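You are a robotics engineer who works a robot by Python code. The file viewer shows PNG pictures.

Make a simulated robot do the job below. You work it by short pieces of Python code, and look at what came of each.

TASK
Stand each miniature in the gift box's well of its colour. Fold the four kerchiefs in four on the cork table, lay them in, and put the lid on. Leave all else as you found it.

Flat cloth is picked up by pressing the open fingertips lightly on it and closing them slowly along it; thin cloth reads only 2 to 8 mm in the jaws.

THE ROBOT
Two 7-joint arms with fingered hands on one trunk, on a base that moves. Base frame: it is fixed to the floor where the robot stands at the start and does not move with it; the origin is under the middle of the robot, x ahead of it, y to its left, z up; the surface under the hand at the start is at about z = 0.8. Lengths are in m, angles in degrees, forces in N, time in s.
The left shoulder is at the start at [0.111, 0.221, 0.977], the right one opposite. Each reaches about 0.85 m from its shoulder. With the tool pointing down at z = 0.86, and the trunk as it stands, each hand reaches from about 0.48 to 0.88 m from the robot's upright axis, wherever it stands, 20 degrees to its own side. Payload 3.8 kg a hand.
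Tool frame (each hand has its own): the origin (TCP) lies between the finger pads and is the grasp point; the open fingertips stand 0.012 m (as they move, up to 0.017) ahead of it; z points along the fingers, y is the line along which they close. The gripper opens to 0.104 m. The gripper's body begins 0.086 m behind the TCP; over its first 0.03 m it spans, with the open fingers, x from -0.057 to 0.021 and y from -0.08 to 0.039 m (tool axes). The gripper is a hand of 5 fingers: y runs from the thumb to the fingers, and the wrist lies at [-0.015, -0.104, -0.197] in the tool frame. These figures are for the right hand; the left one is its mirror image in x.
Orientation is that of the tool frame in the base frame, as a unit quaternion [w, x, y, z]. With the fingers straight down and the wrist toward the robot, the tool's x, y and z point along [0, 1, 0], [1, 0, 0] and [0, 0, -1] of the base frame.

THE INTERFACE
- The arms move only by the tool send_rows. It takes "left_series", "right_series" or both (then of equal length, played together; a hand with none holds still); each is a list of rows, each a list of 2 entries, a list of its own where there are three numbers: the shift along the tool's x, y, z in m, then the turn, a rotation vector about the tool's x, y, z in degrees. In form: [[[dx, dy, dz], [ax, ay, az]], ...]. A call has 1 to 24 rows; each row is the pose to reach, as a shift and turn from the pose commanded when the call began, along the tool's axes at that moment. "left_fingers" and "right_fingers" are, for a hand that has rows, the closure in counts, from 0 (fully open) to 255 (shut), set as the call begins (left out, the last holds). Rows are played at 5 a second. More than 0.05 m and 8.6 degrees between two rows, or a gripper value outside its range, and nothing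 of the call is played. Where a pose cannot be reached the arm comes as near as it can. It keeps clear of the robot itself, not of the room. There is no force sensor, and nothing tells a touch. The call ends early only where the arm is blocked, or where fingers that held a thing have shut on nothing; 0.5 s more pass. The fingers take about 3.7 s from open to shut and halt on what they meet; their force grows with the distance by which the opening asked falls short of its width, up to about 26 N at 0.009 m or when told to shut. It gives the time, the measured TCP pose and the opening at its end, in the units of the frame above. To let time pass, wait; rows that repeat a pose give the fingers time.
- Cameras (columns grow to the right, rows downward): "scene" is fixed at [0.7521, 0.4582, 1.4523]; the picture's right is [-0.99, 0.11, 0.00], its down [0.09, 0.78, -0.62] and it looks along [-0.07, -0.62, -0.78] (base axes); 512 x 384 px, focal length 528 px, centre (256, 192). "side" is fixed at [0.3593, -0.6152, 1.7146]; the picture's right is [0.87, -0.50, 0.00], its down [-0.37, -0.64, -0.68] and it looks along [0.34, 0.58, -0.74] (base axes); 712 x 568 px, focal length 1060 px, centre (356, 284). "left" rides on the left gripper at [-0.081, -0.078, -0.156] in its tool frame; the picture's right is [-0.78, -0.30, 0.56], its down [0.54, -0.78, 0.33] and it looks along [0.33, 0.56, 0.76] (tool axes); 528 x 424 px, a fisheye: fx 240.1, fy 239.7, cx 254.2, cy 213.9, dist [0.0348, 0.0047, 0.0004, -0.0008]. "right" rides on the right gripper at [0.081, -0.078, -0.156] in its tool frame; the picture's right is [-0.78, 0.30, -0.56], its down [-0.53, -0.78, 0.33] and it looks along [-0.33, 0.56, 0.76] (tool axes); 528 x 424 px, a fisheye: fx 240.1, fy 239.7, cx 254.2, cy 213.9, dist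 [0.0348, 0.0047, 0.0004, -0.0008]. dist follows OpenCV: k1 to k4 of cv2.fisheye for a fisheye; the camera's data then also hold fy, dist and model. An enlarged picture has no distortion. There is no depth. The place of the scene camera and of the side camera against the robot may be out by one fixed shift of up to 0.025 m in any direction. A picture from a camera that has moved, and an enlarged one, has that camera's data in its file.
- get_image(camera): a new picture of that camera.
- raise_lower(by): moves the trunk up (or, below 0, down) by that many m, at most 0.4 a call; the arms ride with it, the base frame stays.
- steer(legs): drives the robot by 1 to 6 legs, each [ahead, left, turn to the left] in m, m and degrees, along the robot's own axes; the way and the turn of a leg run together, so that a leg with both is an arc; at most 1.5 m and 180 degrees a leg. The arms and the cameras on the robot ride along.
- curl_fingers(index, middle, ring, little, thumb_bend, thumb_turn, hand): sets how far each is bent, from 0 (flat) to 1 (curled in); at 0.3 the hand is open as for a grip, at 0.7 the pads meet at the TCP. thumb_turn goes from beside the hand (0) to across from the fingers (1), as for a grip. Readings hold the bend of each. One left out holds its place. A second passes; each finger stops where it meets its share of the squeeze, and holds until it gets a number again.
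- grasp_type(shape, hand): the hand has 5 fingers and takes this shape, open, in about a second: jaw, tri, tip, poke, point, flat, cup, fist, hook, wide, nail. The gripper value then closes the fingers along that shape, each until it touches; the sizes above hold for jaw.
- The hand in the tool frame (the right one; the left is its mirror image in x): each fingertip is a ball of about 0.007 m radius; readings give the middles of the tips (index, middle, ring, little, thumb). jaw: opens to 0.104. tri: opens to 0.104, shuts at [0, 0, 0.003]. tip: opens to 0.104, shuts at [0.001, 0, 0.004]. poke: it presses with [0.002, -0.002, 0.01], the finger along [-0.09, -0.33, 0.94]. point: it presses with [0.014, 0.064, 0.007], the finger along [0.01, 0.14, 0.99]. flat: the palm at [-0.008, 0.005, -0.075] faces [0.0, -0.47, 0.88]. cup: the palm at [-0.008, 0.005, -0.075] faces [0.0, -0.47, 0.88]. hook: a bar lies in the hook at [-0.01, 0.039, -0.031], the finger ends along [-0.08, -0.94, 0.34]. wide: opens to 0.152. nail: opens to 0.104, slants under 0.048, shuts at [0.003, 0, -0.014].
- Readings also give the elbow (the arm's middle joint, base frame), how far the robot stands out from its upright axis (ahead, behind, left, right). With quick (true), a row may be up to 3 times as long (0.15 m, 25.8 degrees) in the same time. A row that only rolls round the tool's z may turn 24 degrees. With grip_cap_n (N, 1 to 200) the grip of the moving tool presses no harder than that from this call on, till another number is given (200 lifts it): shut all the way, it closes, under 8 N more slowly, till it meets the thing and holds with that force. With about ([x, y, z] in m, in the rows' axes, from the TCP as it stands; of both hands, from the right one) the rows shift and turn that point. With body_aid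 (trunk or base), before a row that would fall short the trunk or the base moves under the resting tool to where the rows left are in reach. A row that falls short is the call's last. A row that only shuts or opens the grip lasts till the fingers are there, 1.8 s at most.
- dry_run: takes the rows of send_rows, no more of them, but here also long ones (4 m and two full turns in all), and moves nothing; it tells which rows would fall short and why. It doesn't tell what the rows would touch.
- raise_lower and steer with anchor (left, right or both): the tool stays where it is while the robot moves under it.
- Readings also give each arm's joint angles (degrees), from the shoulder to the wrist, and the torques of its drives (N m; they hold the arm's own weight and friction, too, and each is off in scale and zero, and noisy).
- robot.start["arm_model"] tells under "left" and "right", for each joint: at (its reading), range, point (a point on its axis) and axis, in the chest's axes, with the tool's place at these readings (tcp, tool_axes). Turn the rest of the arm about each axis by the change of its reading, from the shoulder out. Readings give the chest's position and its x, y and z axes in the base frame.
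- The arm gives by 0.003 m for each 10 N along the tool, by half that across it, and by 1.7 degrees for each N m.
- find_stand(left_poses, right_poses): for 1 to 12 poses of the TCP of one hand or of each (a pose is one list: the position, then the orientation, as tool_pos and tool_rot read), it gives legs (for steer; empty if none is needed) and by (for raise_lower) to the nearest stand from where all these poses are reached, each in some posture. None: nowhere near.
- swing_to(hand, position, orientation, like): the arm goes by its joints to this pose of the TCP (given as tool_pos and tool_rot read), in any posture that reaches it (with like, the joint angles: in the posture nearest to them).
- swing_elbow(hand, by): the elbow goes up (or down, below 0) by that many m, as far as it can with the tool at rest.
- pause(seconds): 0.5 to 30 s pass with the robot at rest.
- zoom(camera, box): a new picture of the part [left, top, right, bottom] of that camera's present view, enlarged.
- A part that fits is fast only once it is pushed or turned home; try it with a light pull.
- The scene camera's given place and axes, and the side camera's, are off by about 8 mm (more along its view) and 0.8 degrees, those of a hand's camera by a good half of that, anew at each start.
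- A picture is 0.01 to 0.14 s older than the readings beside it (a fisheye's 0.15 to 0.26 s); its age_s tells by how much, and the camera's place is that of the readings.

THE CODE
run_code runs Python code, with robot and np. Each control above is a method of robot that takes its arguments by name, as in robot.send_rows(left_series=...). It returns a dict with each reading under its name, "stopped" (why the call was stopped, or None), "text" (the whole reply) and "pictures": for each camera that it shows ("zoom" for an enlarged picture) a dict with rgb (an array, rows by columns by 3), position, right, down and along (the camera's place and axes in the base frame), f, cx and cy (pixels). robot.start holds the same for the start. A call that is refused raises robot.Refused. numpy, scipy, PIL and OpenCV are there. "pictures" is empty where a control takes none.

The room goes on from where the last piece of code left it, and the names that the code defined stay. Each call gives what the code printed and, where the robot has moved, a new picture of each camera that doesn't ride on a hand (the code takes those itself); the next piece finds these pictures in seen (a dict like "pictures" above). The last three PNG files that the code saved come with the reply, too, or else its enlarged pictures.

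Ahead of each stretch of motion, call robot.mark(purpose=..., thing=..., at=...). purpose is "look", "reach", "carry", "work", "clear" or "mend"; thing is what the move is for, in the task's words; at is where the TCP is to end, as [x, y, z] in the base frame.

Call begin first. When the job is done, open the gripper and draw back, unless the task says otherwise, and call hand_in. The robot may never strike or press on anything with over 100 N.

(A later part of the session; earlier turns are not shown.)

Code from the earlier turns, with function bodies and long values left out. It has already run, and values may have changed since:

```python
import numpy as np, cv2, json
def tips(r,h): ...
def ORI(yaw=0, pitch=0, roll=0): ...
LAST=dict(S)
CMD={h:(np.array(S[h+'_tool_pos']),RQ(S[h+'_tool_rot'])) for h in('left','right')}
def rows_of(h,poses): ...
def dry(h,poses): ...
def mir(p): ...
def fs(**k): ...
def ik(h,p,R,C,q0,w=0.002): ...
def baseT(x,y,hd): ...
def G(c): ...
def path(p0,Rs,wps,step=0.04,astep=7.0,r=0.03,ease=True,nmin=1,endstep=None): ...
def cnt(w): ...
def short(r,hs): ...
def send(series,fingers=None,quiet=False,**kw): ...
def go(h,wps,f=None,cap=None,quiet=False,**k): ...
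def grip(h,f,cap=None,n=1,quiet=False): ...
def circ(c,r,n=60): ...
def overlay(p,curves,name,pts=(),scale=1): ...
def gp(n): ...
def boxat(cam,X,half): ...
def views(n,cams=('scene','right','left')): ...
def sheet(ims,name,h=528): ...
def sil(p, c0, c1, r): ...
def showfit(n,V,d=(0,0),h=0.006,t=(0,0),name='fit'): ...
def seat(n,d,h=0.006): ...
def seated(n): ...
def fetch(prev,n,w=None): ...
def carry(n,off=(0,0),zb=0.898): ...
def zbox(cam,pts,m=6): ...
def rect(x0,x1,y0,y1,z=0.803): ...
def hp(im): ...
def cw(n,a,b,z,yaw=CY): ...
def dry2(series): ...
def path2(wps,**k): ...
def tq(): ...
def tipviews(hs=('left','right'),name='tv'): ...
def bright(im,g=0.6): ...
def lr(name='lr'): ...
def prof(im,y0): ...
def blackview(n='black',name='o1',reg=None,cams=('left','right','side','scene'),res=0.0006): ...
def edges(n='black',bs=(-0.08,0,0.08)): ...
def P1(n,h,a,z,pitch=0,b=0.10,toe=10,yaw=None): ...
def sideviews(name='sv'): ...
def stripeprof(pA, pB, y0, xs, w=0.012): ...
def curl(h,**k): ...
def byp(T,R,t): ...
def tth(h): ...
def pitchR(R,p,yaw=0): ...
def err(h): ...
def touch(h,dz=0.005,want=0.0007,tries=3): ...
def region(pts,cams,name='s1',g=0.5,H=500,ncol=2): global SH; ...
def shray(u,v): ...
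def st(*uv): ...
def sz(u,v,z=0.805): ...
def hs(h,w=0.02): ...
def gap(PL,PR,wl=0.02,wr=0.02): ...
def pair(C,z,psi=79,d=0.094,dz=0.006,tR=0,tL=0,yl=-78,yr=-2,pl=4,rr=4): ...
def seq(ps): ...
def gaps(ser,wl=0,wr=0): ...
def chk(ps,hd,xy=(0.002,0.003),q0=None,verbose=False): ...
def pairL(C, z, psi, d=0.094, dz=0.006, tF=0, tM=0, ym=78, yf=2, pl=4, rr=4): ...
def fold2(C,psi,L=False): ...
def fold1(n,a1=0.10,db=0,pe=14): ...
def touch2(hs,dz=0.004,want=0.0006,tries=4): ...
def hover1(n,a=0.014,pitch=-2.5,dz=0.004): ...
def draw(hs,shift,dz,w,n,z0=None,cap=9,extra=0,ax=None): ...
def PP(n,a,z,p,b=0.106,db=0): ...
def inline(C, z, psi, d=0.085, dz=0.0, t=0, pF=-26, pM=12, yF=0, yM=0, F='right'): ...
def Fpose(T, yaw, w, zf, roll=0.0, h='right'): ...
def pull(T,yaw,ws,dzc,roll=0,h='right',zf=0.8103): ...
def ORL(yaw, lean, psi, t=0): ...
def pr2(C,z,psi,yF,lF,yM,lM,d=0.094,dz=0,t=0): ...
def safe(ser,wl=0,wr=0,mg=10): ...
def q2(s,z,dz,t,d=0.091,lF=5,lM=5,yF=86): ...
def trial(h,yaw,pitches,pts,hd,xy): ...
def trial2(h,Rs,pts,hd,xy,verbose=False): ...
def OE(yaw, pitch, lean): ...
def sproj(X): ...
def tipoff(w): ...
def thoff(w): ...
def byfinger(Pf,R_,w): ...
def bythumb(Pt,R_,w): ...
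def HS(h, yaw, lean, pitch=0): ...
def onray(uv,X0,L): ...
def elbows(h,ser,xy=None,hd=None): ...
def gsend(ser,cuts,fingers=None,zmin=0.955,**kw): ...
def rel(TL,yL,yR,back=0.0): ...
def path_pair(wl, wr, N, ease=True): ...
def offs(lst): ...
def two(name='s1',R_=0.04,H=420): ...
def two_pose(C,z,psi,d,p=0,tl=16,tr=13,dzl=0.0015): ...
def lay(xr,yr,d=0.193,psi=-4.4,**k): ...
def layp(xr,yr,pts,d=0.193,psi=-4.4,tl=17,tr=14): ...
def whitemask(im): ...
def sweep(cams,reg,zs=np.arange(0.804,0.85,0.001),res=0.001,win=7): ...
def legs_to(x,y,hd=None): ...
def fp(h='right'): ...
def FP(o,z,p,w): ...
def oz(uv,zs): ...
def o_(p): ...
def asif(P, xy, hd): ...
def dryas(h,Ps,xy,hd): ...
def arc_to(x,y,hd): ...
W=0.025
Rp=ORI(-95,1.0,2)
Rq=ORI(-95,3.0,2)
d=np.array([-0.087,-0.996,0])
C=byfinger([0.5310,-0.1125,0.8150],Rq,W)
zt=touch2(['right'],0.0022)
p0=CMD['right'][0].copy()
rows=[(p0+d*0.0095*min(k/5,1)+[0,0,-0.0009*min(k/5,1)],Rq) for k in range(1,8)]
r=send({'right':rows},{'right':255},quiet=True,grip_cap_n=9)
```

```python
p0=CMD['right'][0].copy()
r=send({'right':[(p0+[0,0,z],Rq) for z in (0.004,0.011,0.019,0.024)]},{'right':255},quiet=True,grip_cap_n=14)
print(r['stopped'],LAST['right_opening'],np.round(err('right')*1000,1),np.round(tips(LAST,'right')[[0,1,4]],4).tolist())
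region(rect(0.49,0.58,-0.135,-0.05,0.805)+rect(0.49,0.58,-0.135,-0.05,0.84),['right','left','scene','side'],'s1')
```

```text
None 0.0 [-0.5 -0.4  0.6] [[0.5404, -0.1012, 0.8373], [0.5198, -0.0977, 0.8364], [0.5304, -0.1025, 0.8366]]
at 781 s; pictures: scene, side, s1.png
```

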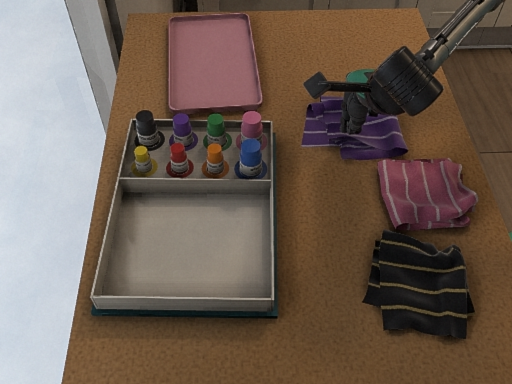

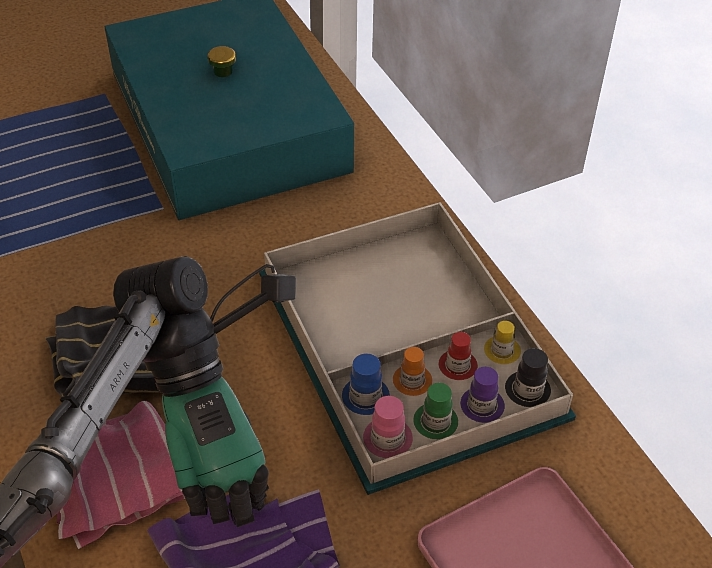

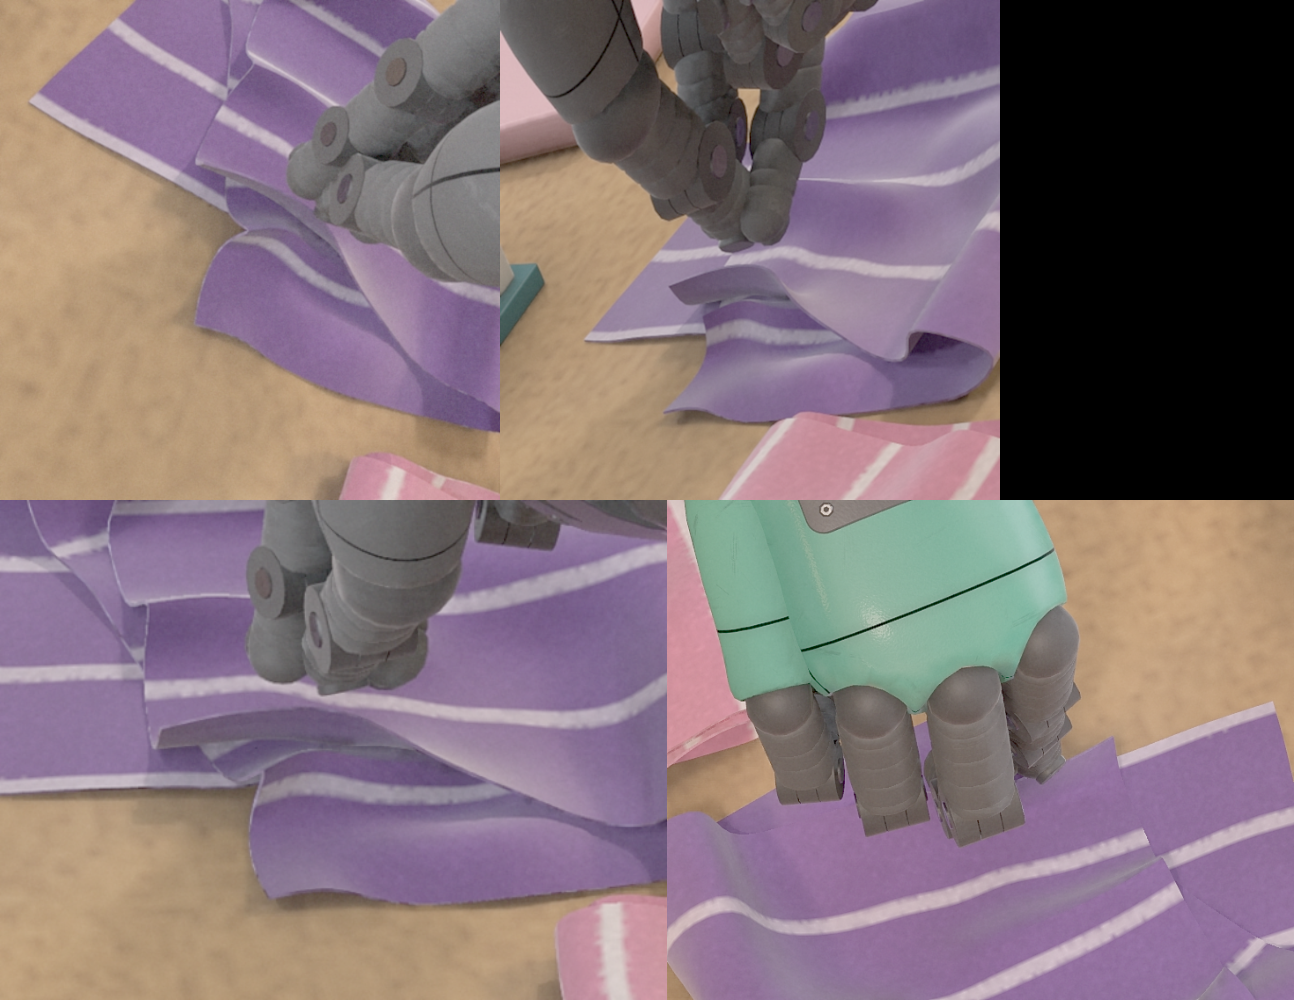

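```python
Rq=ORI(-95,-1.2,2);W=0.027
Fw=[([0.5325,-0.091,0.836],0.006),([0.533,-0.083,0.831],0.012),([0.533,-0.080,0.824],0.018),([0.533,-0.085,0.8195],0.023),([0.5325,-0.094,0.819],W),([0.532,-0.103,0.819],W),([0.5315,-0.1085,0.8178],W),([0.5315,-0.109,0.8155],W)]
rows=[byfinger(p,Rq,w) for p,w in Fw]
robot.mark(purpose='mend',thing='purple kerchief',at=rows[-1][0].round(3).tolist())
send({'right':rows},{'right':cnt(W)},quiet=True,grip_cap_n=9);print(LAST['stopped'],LAST['right_opening'],np.round(err('right')*1000,1),np.round(tips(LAST,'right')[[0,1,4]],4))
region(rect(0.49,0.58,-0.135,-0.05,0.805)+rect(0.49,0.58,-0.135,-0.05,0.82),['right','left','scene'],'s1')
```

```text
None 0.0296 [ 0.3 -0.6  0.9] [[ 0.5399 -0.1108  0.8159]
 [ 0.5235 -0.1088  0.8163]
 [ 0.535  -0.0676  0.8194]]
at 783 s; pictures: scene, side, s1.png
```

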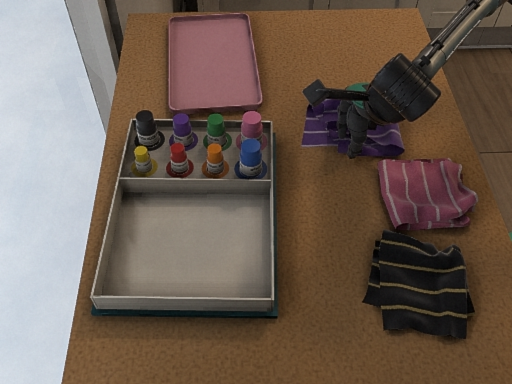

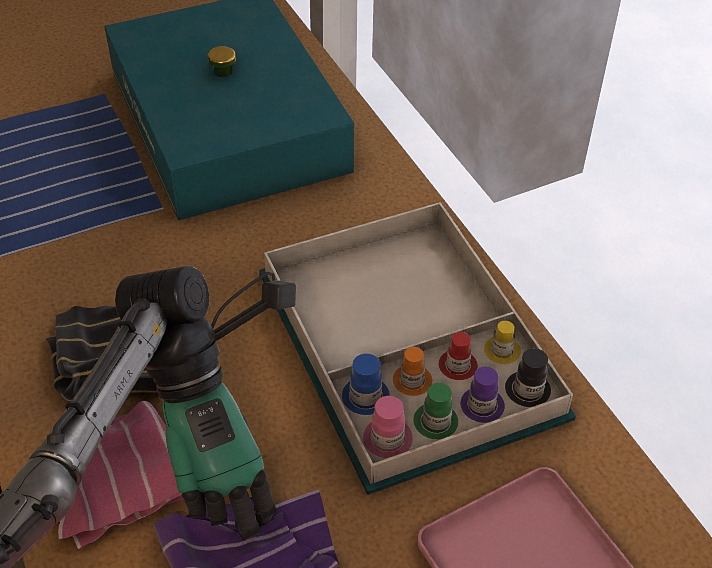

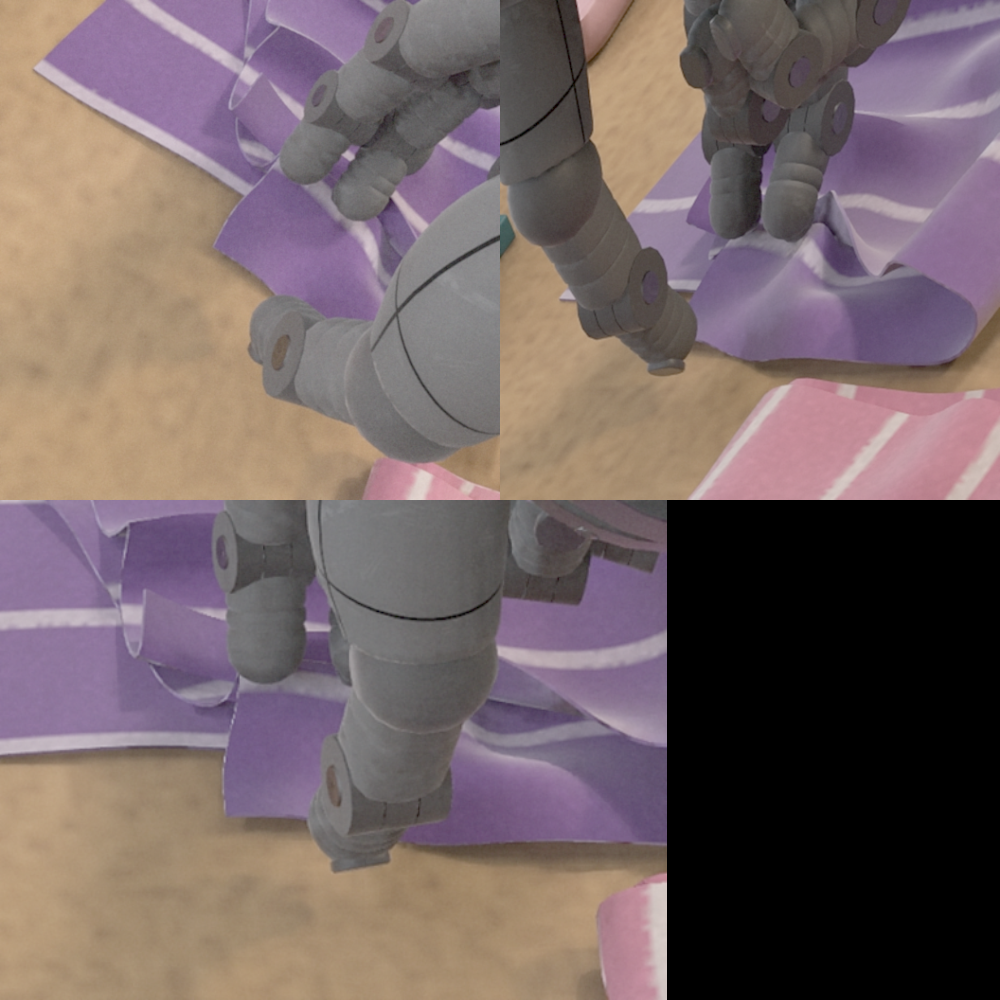

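```python
print('corner',st((225,815),(215,245)),'edge',sz(410,843,0.807))
Tt=np.array([0.5352,-0.0685,0.8122])
rows=[bythumb(Tt+[0,0,0.003],ORI(-95,4,2),0.0296),bythumb(Tt,ORI(-95,7,2),0.0296)]
send({'right':rows},quiet=True);print(np.round(err('right')*1000,1),np.round(tips(LAST,'right')[[0,1,4]],4))
region(rect(0.49,0.58,-0.135,-0.05,0.805)+rect(0.49,0.58,-0.135,-0.05,0.82),['right','left','scene'],'s1')
```

```text
corner (array([ 0.551 , -0.0882,  0.8021]), [np.float64(1.3), np.float64(1.3)]) edge [ 0.5243 -0.0739  0.807 ]
[ 0.  -0.6  0.5] [[ 0.5404 -0.1125  0.8172]
 [ 0.5232 -0.1112  0.8164]
 [ 0.5348 -0.07    0.8136]]
at 784 s; pictures: scene, side, s1.png
```

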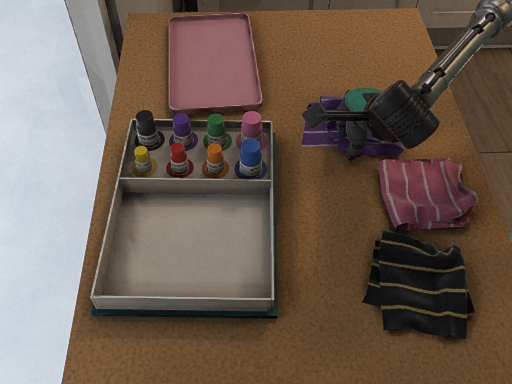

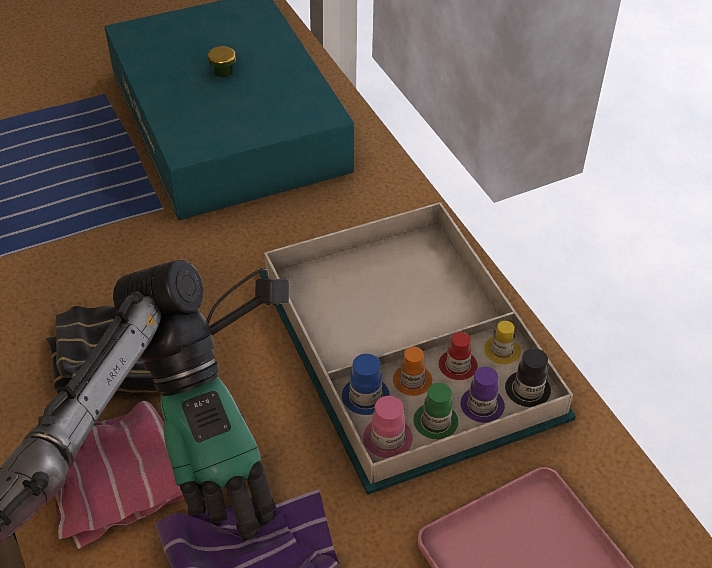

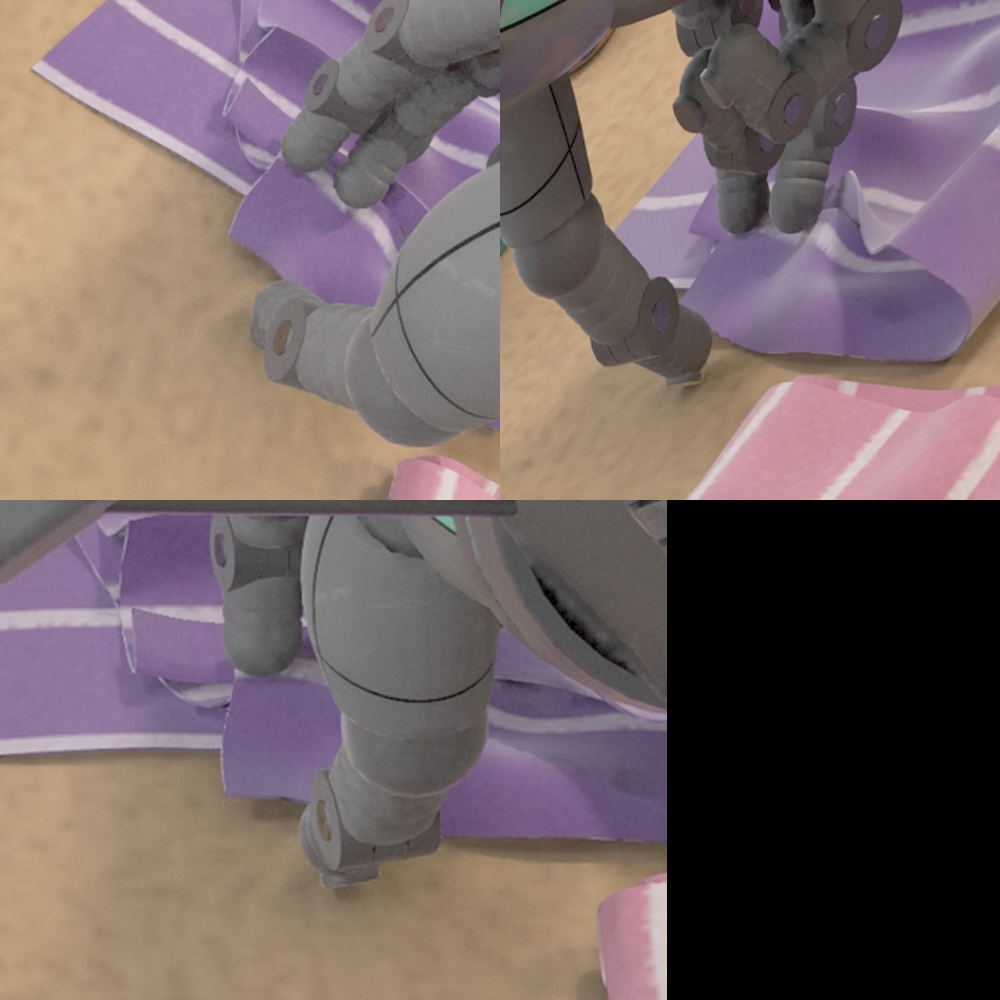

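```python
Tt=np.array([0.5352,-0.0680,0.8103])
prof=[(0.0265,6.5),(0.021,5),(0.0155,3.5),(0.011,2.2),(0.010,1.8)]
rows=[bythumb(Tt,ORI(-95,p,2),w) for w,p in prof]
robot.mark(purpose='work',thing='purple kerchief',at=rows[-1][0].round(3).tolist())
send({'right':rows},{'right':cnt(0.0125)},quiet=True,grip_cap_n=9);print(LAST['stopped'],LAST['right_opening'],np.round(err('right')*1000,1),np.round(tips(LAST,'right')[[0,1,4]],4))
region(rect(0.49,0.58,-0.135,-0.05,0.805)+rect(0.49,0.58,-0.135,-0.05,0.82),['right','left','scene'],'s1')
```

```text
None 0.0109 [ 0.6 -0.4  0.6] [[ 0.5419 -0.0899  0.813 ]
 [ 0.5254 -0.0886  0.8118]
 [ 0.5359 -0.0745  0.8136]]
at 787 s; pictures: scene, side, s1.png
```

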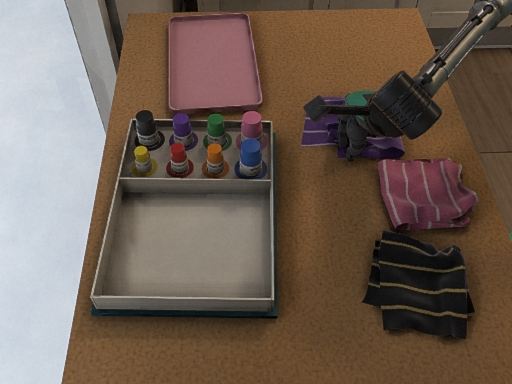

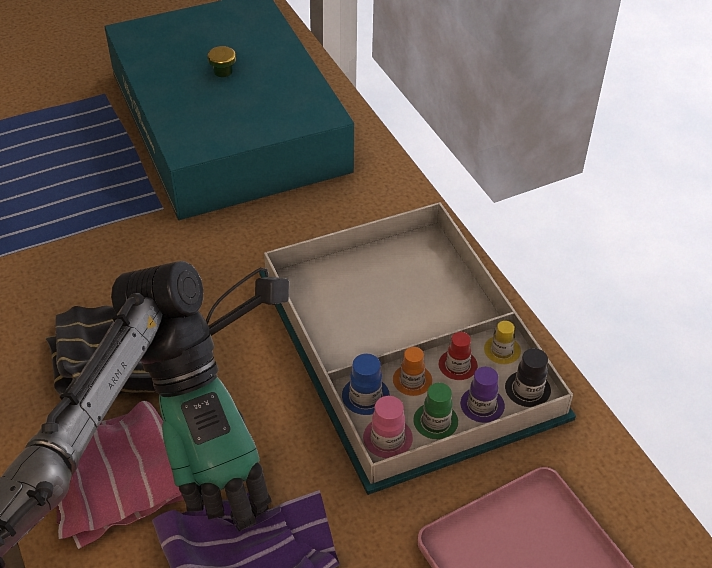

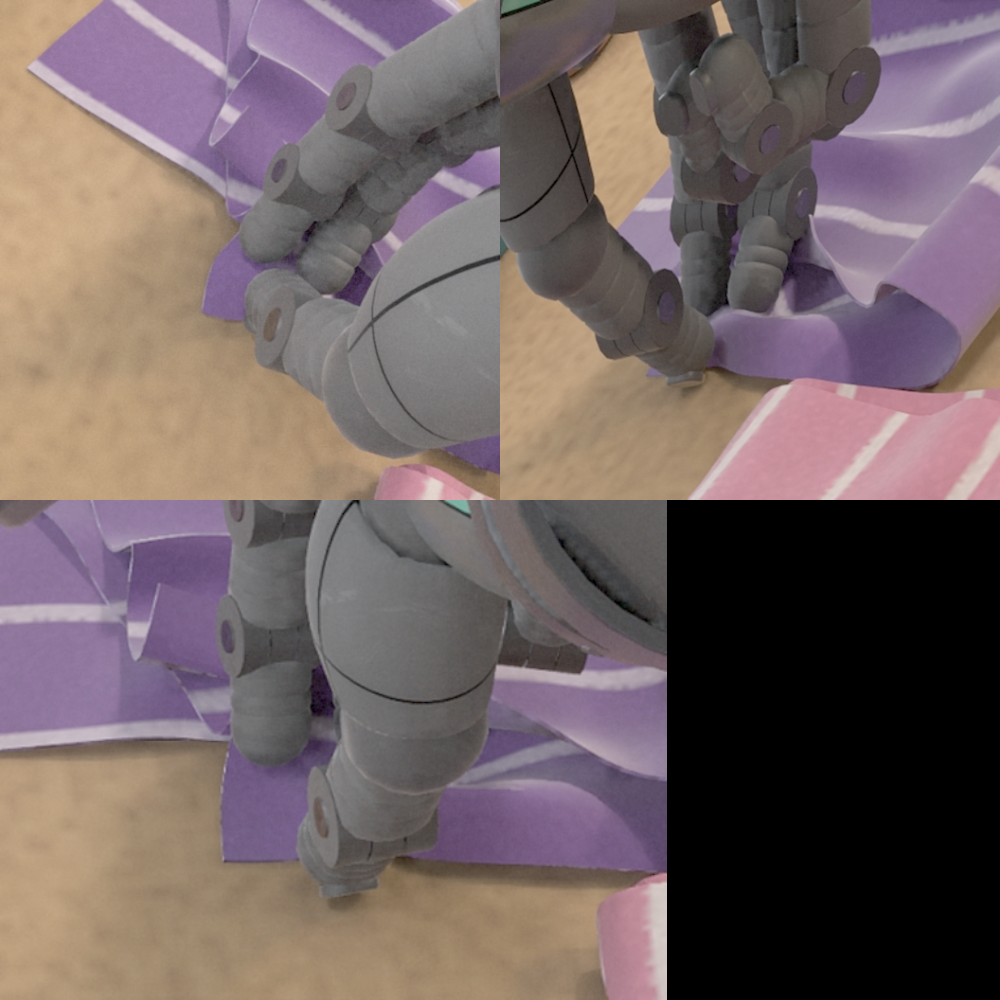

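```python
Tt=np.array([0.5352,-0.0700,0.8118])
prof=[(0.013,14),(0.018,16),(0.0235,15),(0.029,13.5),(0.030,12),(0.030,7),(0.030,3.5)]
rows=[bythumb(Tt+[0,0,0.0008*(k>2)],ORI(-95,p,2),w) for k,(w,p) in enumerate(prof)]
rows=[bythumb(Tt,ORI(-95,9,2),0.011)]+rows
robot.mark(purpose='mend',thing='purple kerchief',at=rows[-1][0].round(3).tolist())
print([l for l in dry2({'right':rows}).split('\n') if 'fingertips' not in l],elbows('right',rows))
```

```text
['every row is in reach'] [(np.float64(1.022), -113, 0), (np.float64(1.018), -113, 0), (np.float64(1.016), -113, 0), (np.float64(1.022), -113, 0), (np.float64(1.029), -112, 0), (np.float64(1.033), -112, 0), (np.float64(1.043), -109, 0), (np.float64(1.048), -107, 0)]
at 787 s; pictures: scene, side
```

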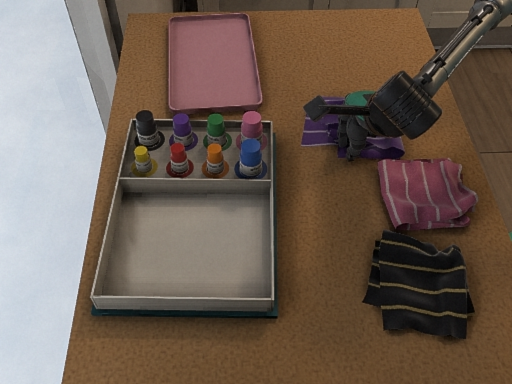

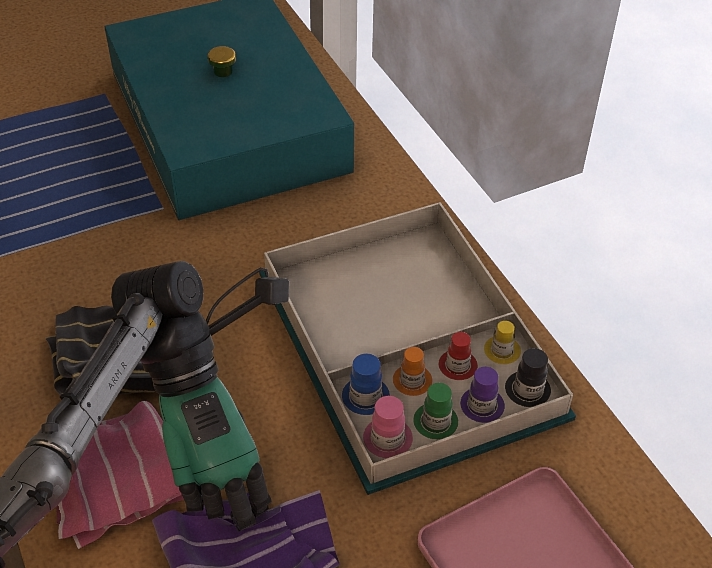

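```python
Rq=ORI(-95,2.5,2)
Fw=[([0.533,-0.090,0.818],0.012),([0.533,-0.093,0.823],0.017),([0.5325,-0.100,0.8245],0.022),([0.532,-0.108,0.824],0.027),([0.5315,-0.1135,0.822],0.028),([0.5315,-0.1140,0.818],0.028),([0.5315,-0.1140,0.8152],0.028)]
rows=[byfinger(p,Rq,w) for p,w in Fw]
robot.mark(purpose='mend',thing='purple kerchief',at=rows[-1][0].round(3).tolist())
send({'right':rows},{'right':cnt(0.027)},quiet=True,grip_cap_n=9);print(LAST['stopped'],LAST['right_opening'],np.round(err('right')*1000,1),np.round(tips(LAST,'right')[[0,1,4]],4))
region(rect(0.49,0.58,-0.135,-0.05,0.805)+rect(0.49,0.58,-0.135,-0.05,0.82),['right','left','scene'],'s1')
```

```text
None 0.0261 [-0.1 -0.3  0.2] [[ 0.5407 -0.1138  0.8147]
 [ 0.5234 -0.1142  0.8153]
 [ 0.5345 -0.0716  0.8152]]
at 789 s; pictures: scene, side, s1.png
```

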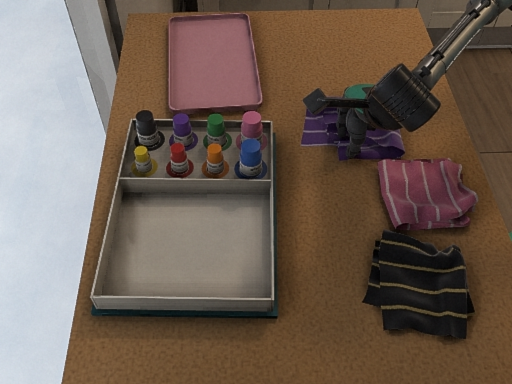

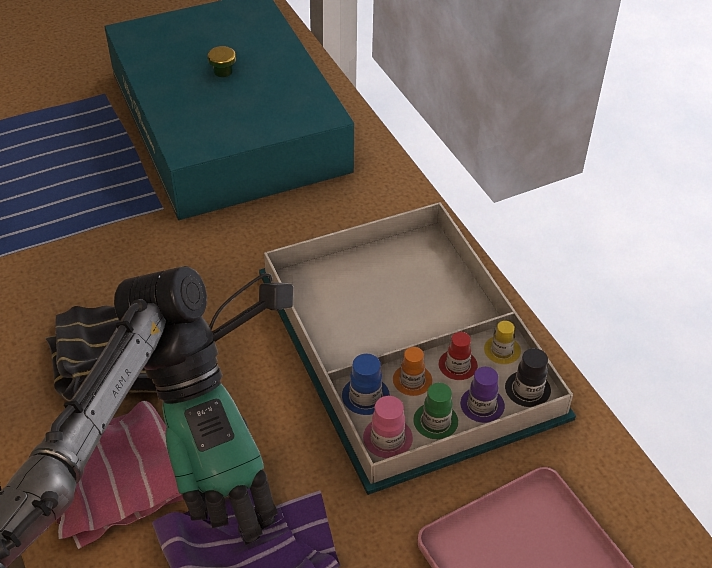

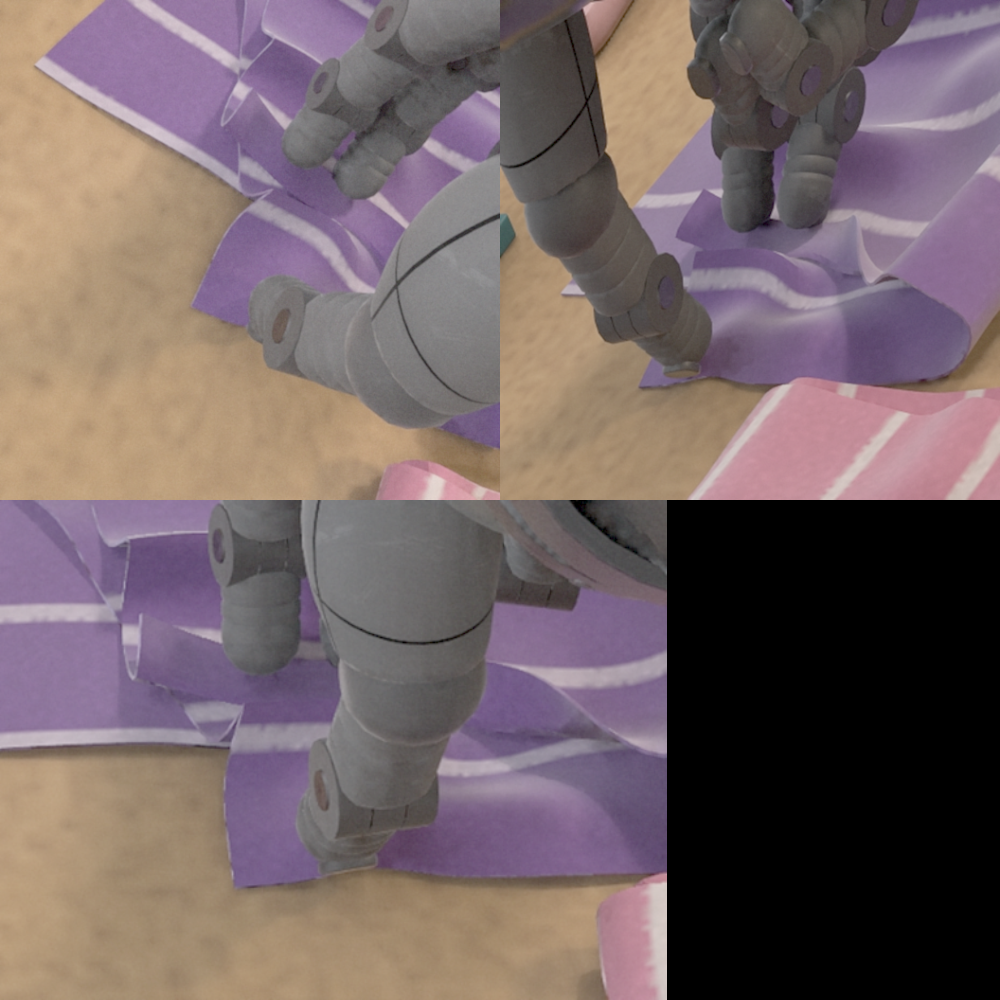

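```python
Fw=[([0.5318,-0.110,0.8162],0.023,5),([0.532,-0.1050,0.8160],0.019,5.5),([0.532,-0.1045,0.8140],0.019,2.5),([0.532,-0.1045,0.8115],0.019,-0.8)]
rows=[byfinger(p,ORI(-95,pt,2),w) for p,w,pt in Fw]
send({'right':rows},{'right':cnt(0.0195)},quiet=True,grip_cap_n=9);print(LAST['stopped'],LAST['right_opening'],np.round(err('right')*1000,1),np.round(tips(LAST,'right')[[0,1,4]],4))
region(rect(0.49,0.58,-0.135,-0.05,0.805)+rect(0.49,0.58,-0.135,-0.05,0.82),['right','left','scene'],'s1')
```

```text
None 0.0195 [ 0.  -0.3  1.3] [[ 0.54   -0.1049  0.8139]
 [ 0.5234 -0.1043  0.8126]
 [ 0.5349 -0.0718  0.8146]]
at 790 s; pictures: scene, side, s1.png
```

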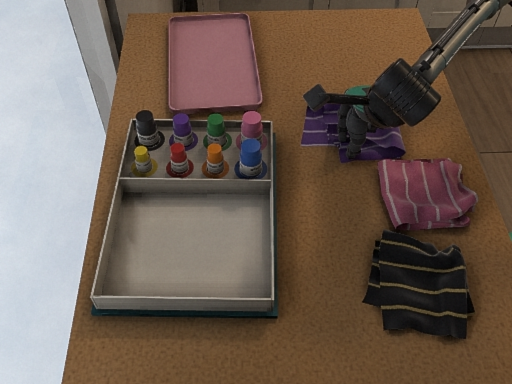

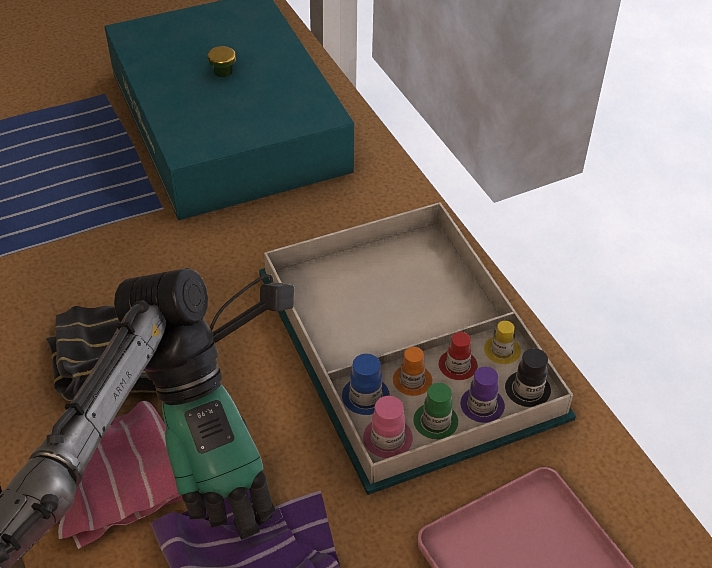

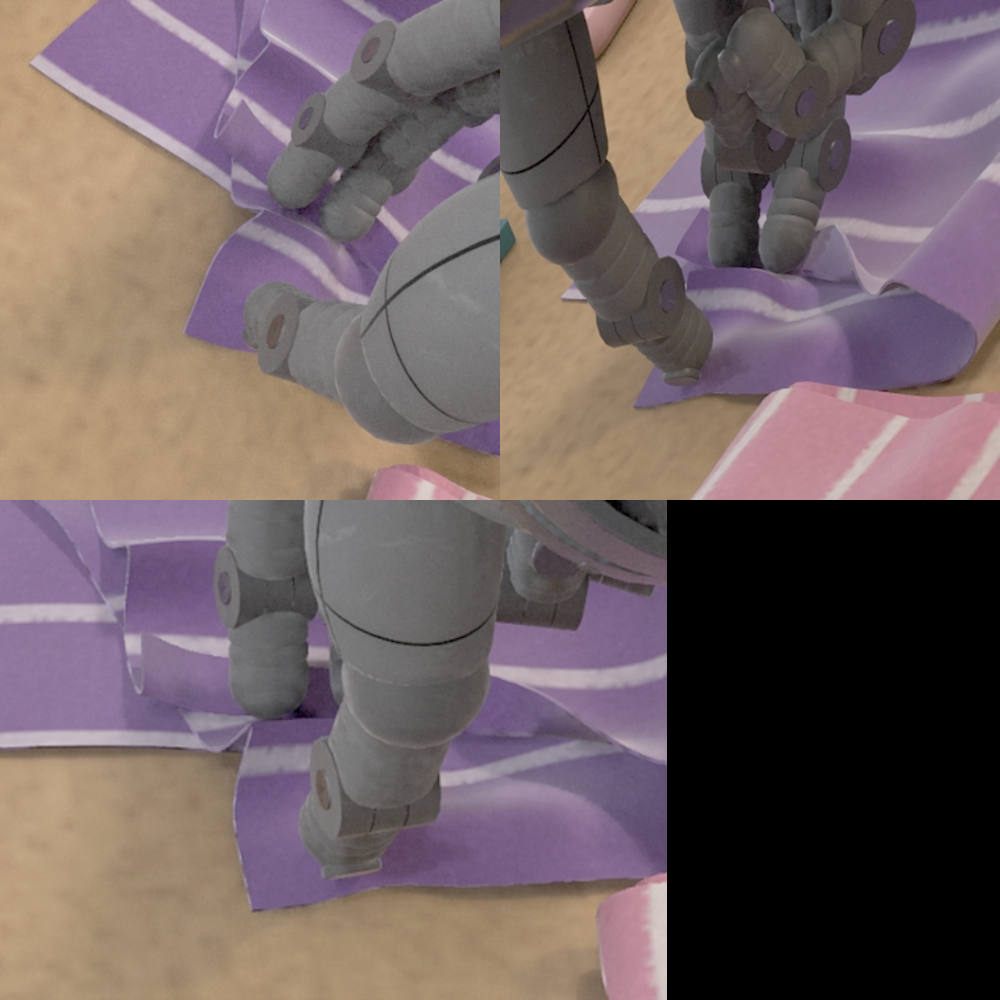

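```python
Fw=[([0.532,-0.1005,0.8108],0.016,-0.8),([0.5325,-0.0955,0.8100],0.0105,-1.2),([0.533,-0.090,0.8096],0.005,-1.8),([0.533,-0.0855,0.8096],0.0,-2),([0.533,-0.0850,0.8098],0.0,-2),([0.533,-0.0850,0.8098],0.0,-2)]
rows=[byfinger(p,ORI(-95,pt,2),w) for p,w,pt in Fw]
robot.mark(purpose='work',thing='purple kerchief',at=rows[-1][0].round(3).tolist())
send({'right':rows},{'right':255},quiet=True,grip_cap_n=9);print(LAST['stopped'],LAST['right_opening'],np.round(err('right')*1000,1),np.round(tips(LAST,'right')[[0,1,4]],4))
region(rect(0.49,0.58,-0.135,-0.05,0.805)+rect(0.49,0.58,-0.135,-0.05,0.82),['right','left','scene'],'s1')
```

```text
None 0.0 [-0.3 -0.4  0.8] [[ 0.5418 -0.0791  0.8118]
 [ 0.5241 -0.0811  0.8111]
 [ 0.5325 -0.0761  0.8127]]
at 792 s; pictures: scene, side, s1.png
```

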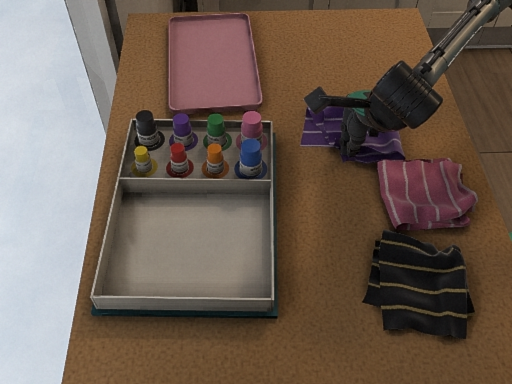

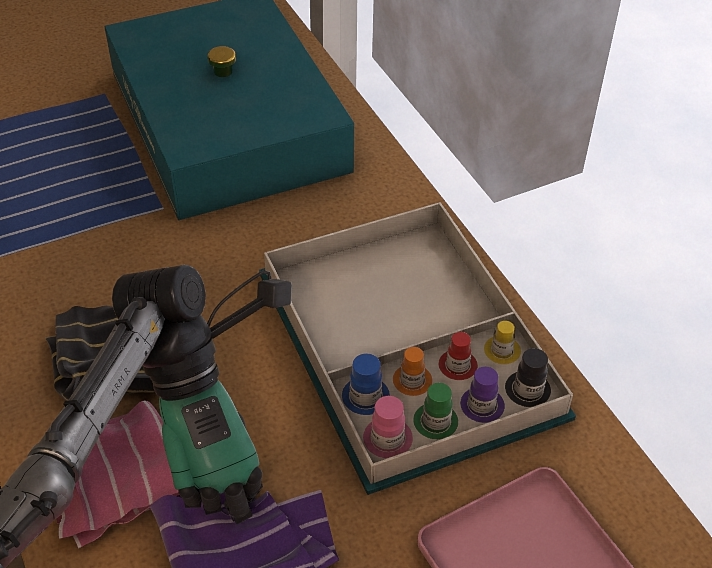

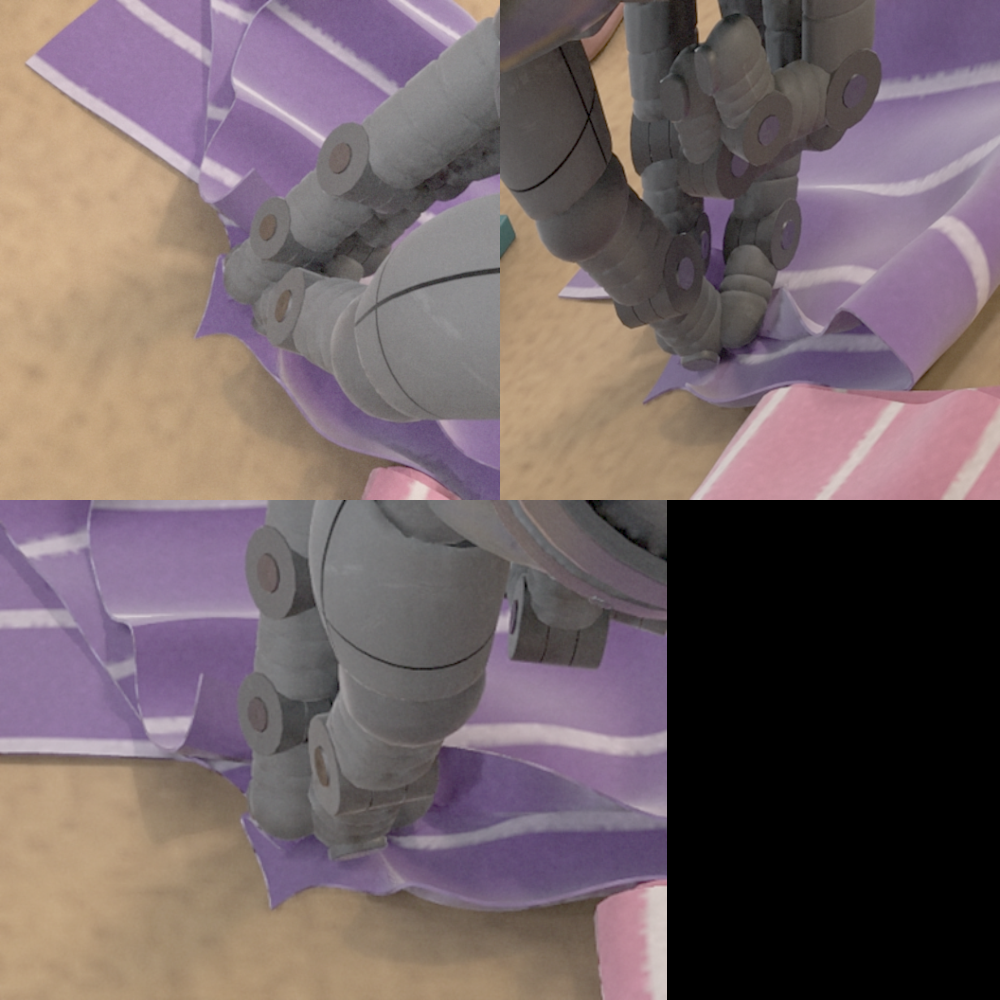

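```python
p0=CMD['right'][0].copy();Rq=CMD['right'][1]
r=send({'right':[(p0+[0,0,z],Rq) for z in (0.003,0.009,0.016,0.021)]},{'right':255},quiet=True,grip_cap_n=14)
print(r['stopped'],LAST['right_opening'],np.round(err('right')*1000,1),np.round(tips(LAST,'right')[[0,1,4]],4).tolist())
region(rect(0.48,0.59,-0.135,-0.04,0.805)+rect(0.48,0.59,-0.135,-0.04,0.84),['right','left','scene','side'],'s1')
```

```text
None 0.0 [ 0.1 -0.2  0.2] [[0.5426, -0.0803, 0.831], [0.5235, -0.0805, 0.831], [0.5324, -0.078, 0.8336]]
at 794 s; pictures: scene, side, s1.png
```

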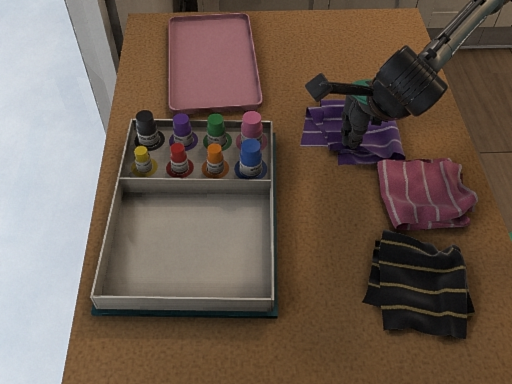

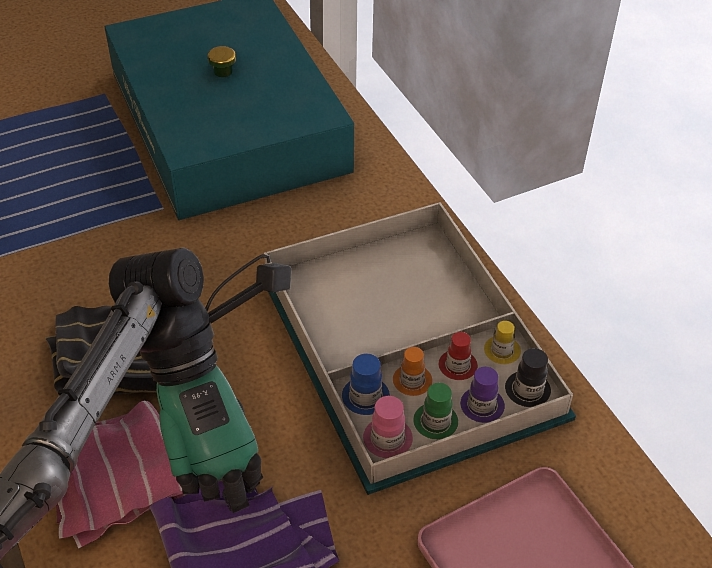

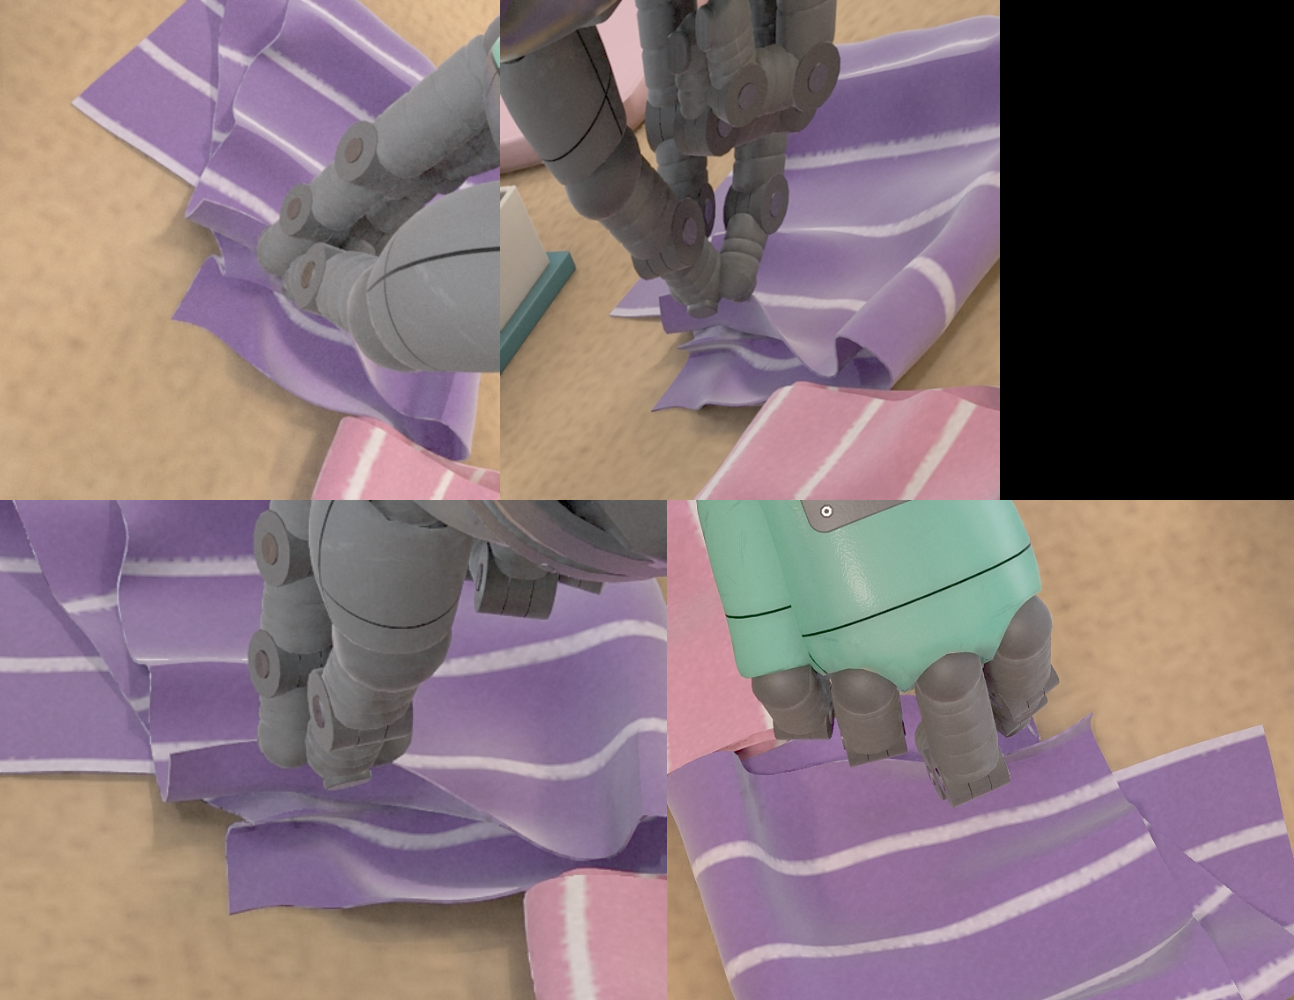

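```python
Rq=ORI(84,-1,2);W=0.033
A=bythumb([0.5385,-0.070,0.829],Rq,W)
rows=path(*CMD['right'],[(np.array([0.536,-0.068,0.852]),ORI(-45,-1,1)),(np.array([0.538,-0.055,0.853]),ORI(35,-1,1)),A],step=0.016,astep=8.3,r=0.01)
# pure roll rows may be larger: thin them
print(len(rows),elbows('right',rows[::4]))
rows=[(p,R_) for p,R_ in zip([r_[0] for r_ in path(*CMD['right'],[(np.array([0.537,-0.066,0.855]),CMD['right'][1]),(A[0]+[0,0,0.018],CMD['right'][1]),(A[0],CMD['right'][1])],step=0.02,nmin=23,r=0.012)],
      [ORI(-95+179*u,-2+u,2) for u in np.interp(np.arange(1,24),[0,1,22,23],[0,0.03,0.985,1])])]
print(len(rows),elbows('right',rows[::4]))
if safe({'right':rows},0.02,0.035):
    robot.mark(purpose='mend',thing='purple kerchief',at=A[0].round(3).tolist())
    send({'right':rows},{'right':cnt(W)},grip_cap_n=9);print(np.round(tips(LAST,'right')[[0,1,4]],4))
region(rect(0.48,0.59,-0.135,-0.02,0.805)+rect(0.48,0.59,-0.135,-0.02,0.83),['right','left','scene','side'],'s1')
```

```text
23 [(np.float64(1.045), -109, 0), (np.float64(1.068), -96, 0), (np.float64(1.071), -80, 0), (np.float64(1.054), -63, 0), (np.float64(1.02), -58, 0), (np.float64(0.989), -71, 0)]
23 [(np.float64(1.046), -109, 0), (np.float64(1.067), -95, 0), (np.float64(1.069), -79, 0), (np.float64(1.052), -63, 0), (np.float64(1.018), -58, 0), (np.float64(0.989), -71, 0)]
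gap 187 ['every row is in reach']
t=799.0 stopped=None
 right: pos [0.5409, -0.0455, 0.8307] err_mm [-0.3  0.1 -0.4] rot_err [0.3 0.1 0.3] open 0.0308 q [112.8, 25.5, -84.3, 54.1, 118.2, -76.5, -55.1] right joints allow a turn about the tool's z of: [170.0, -20.0]
[[ 0.5338 -0.0211  0.8261]
 [ 0.5523 -0.0233  0.8269]
 [ 0.5386 -0.0692  0.8283]]
at 799 s; pictures: scene, side, s1.png
```

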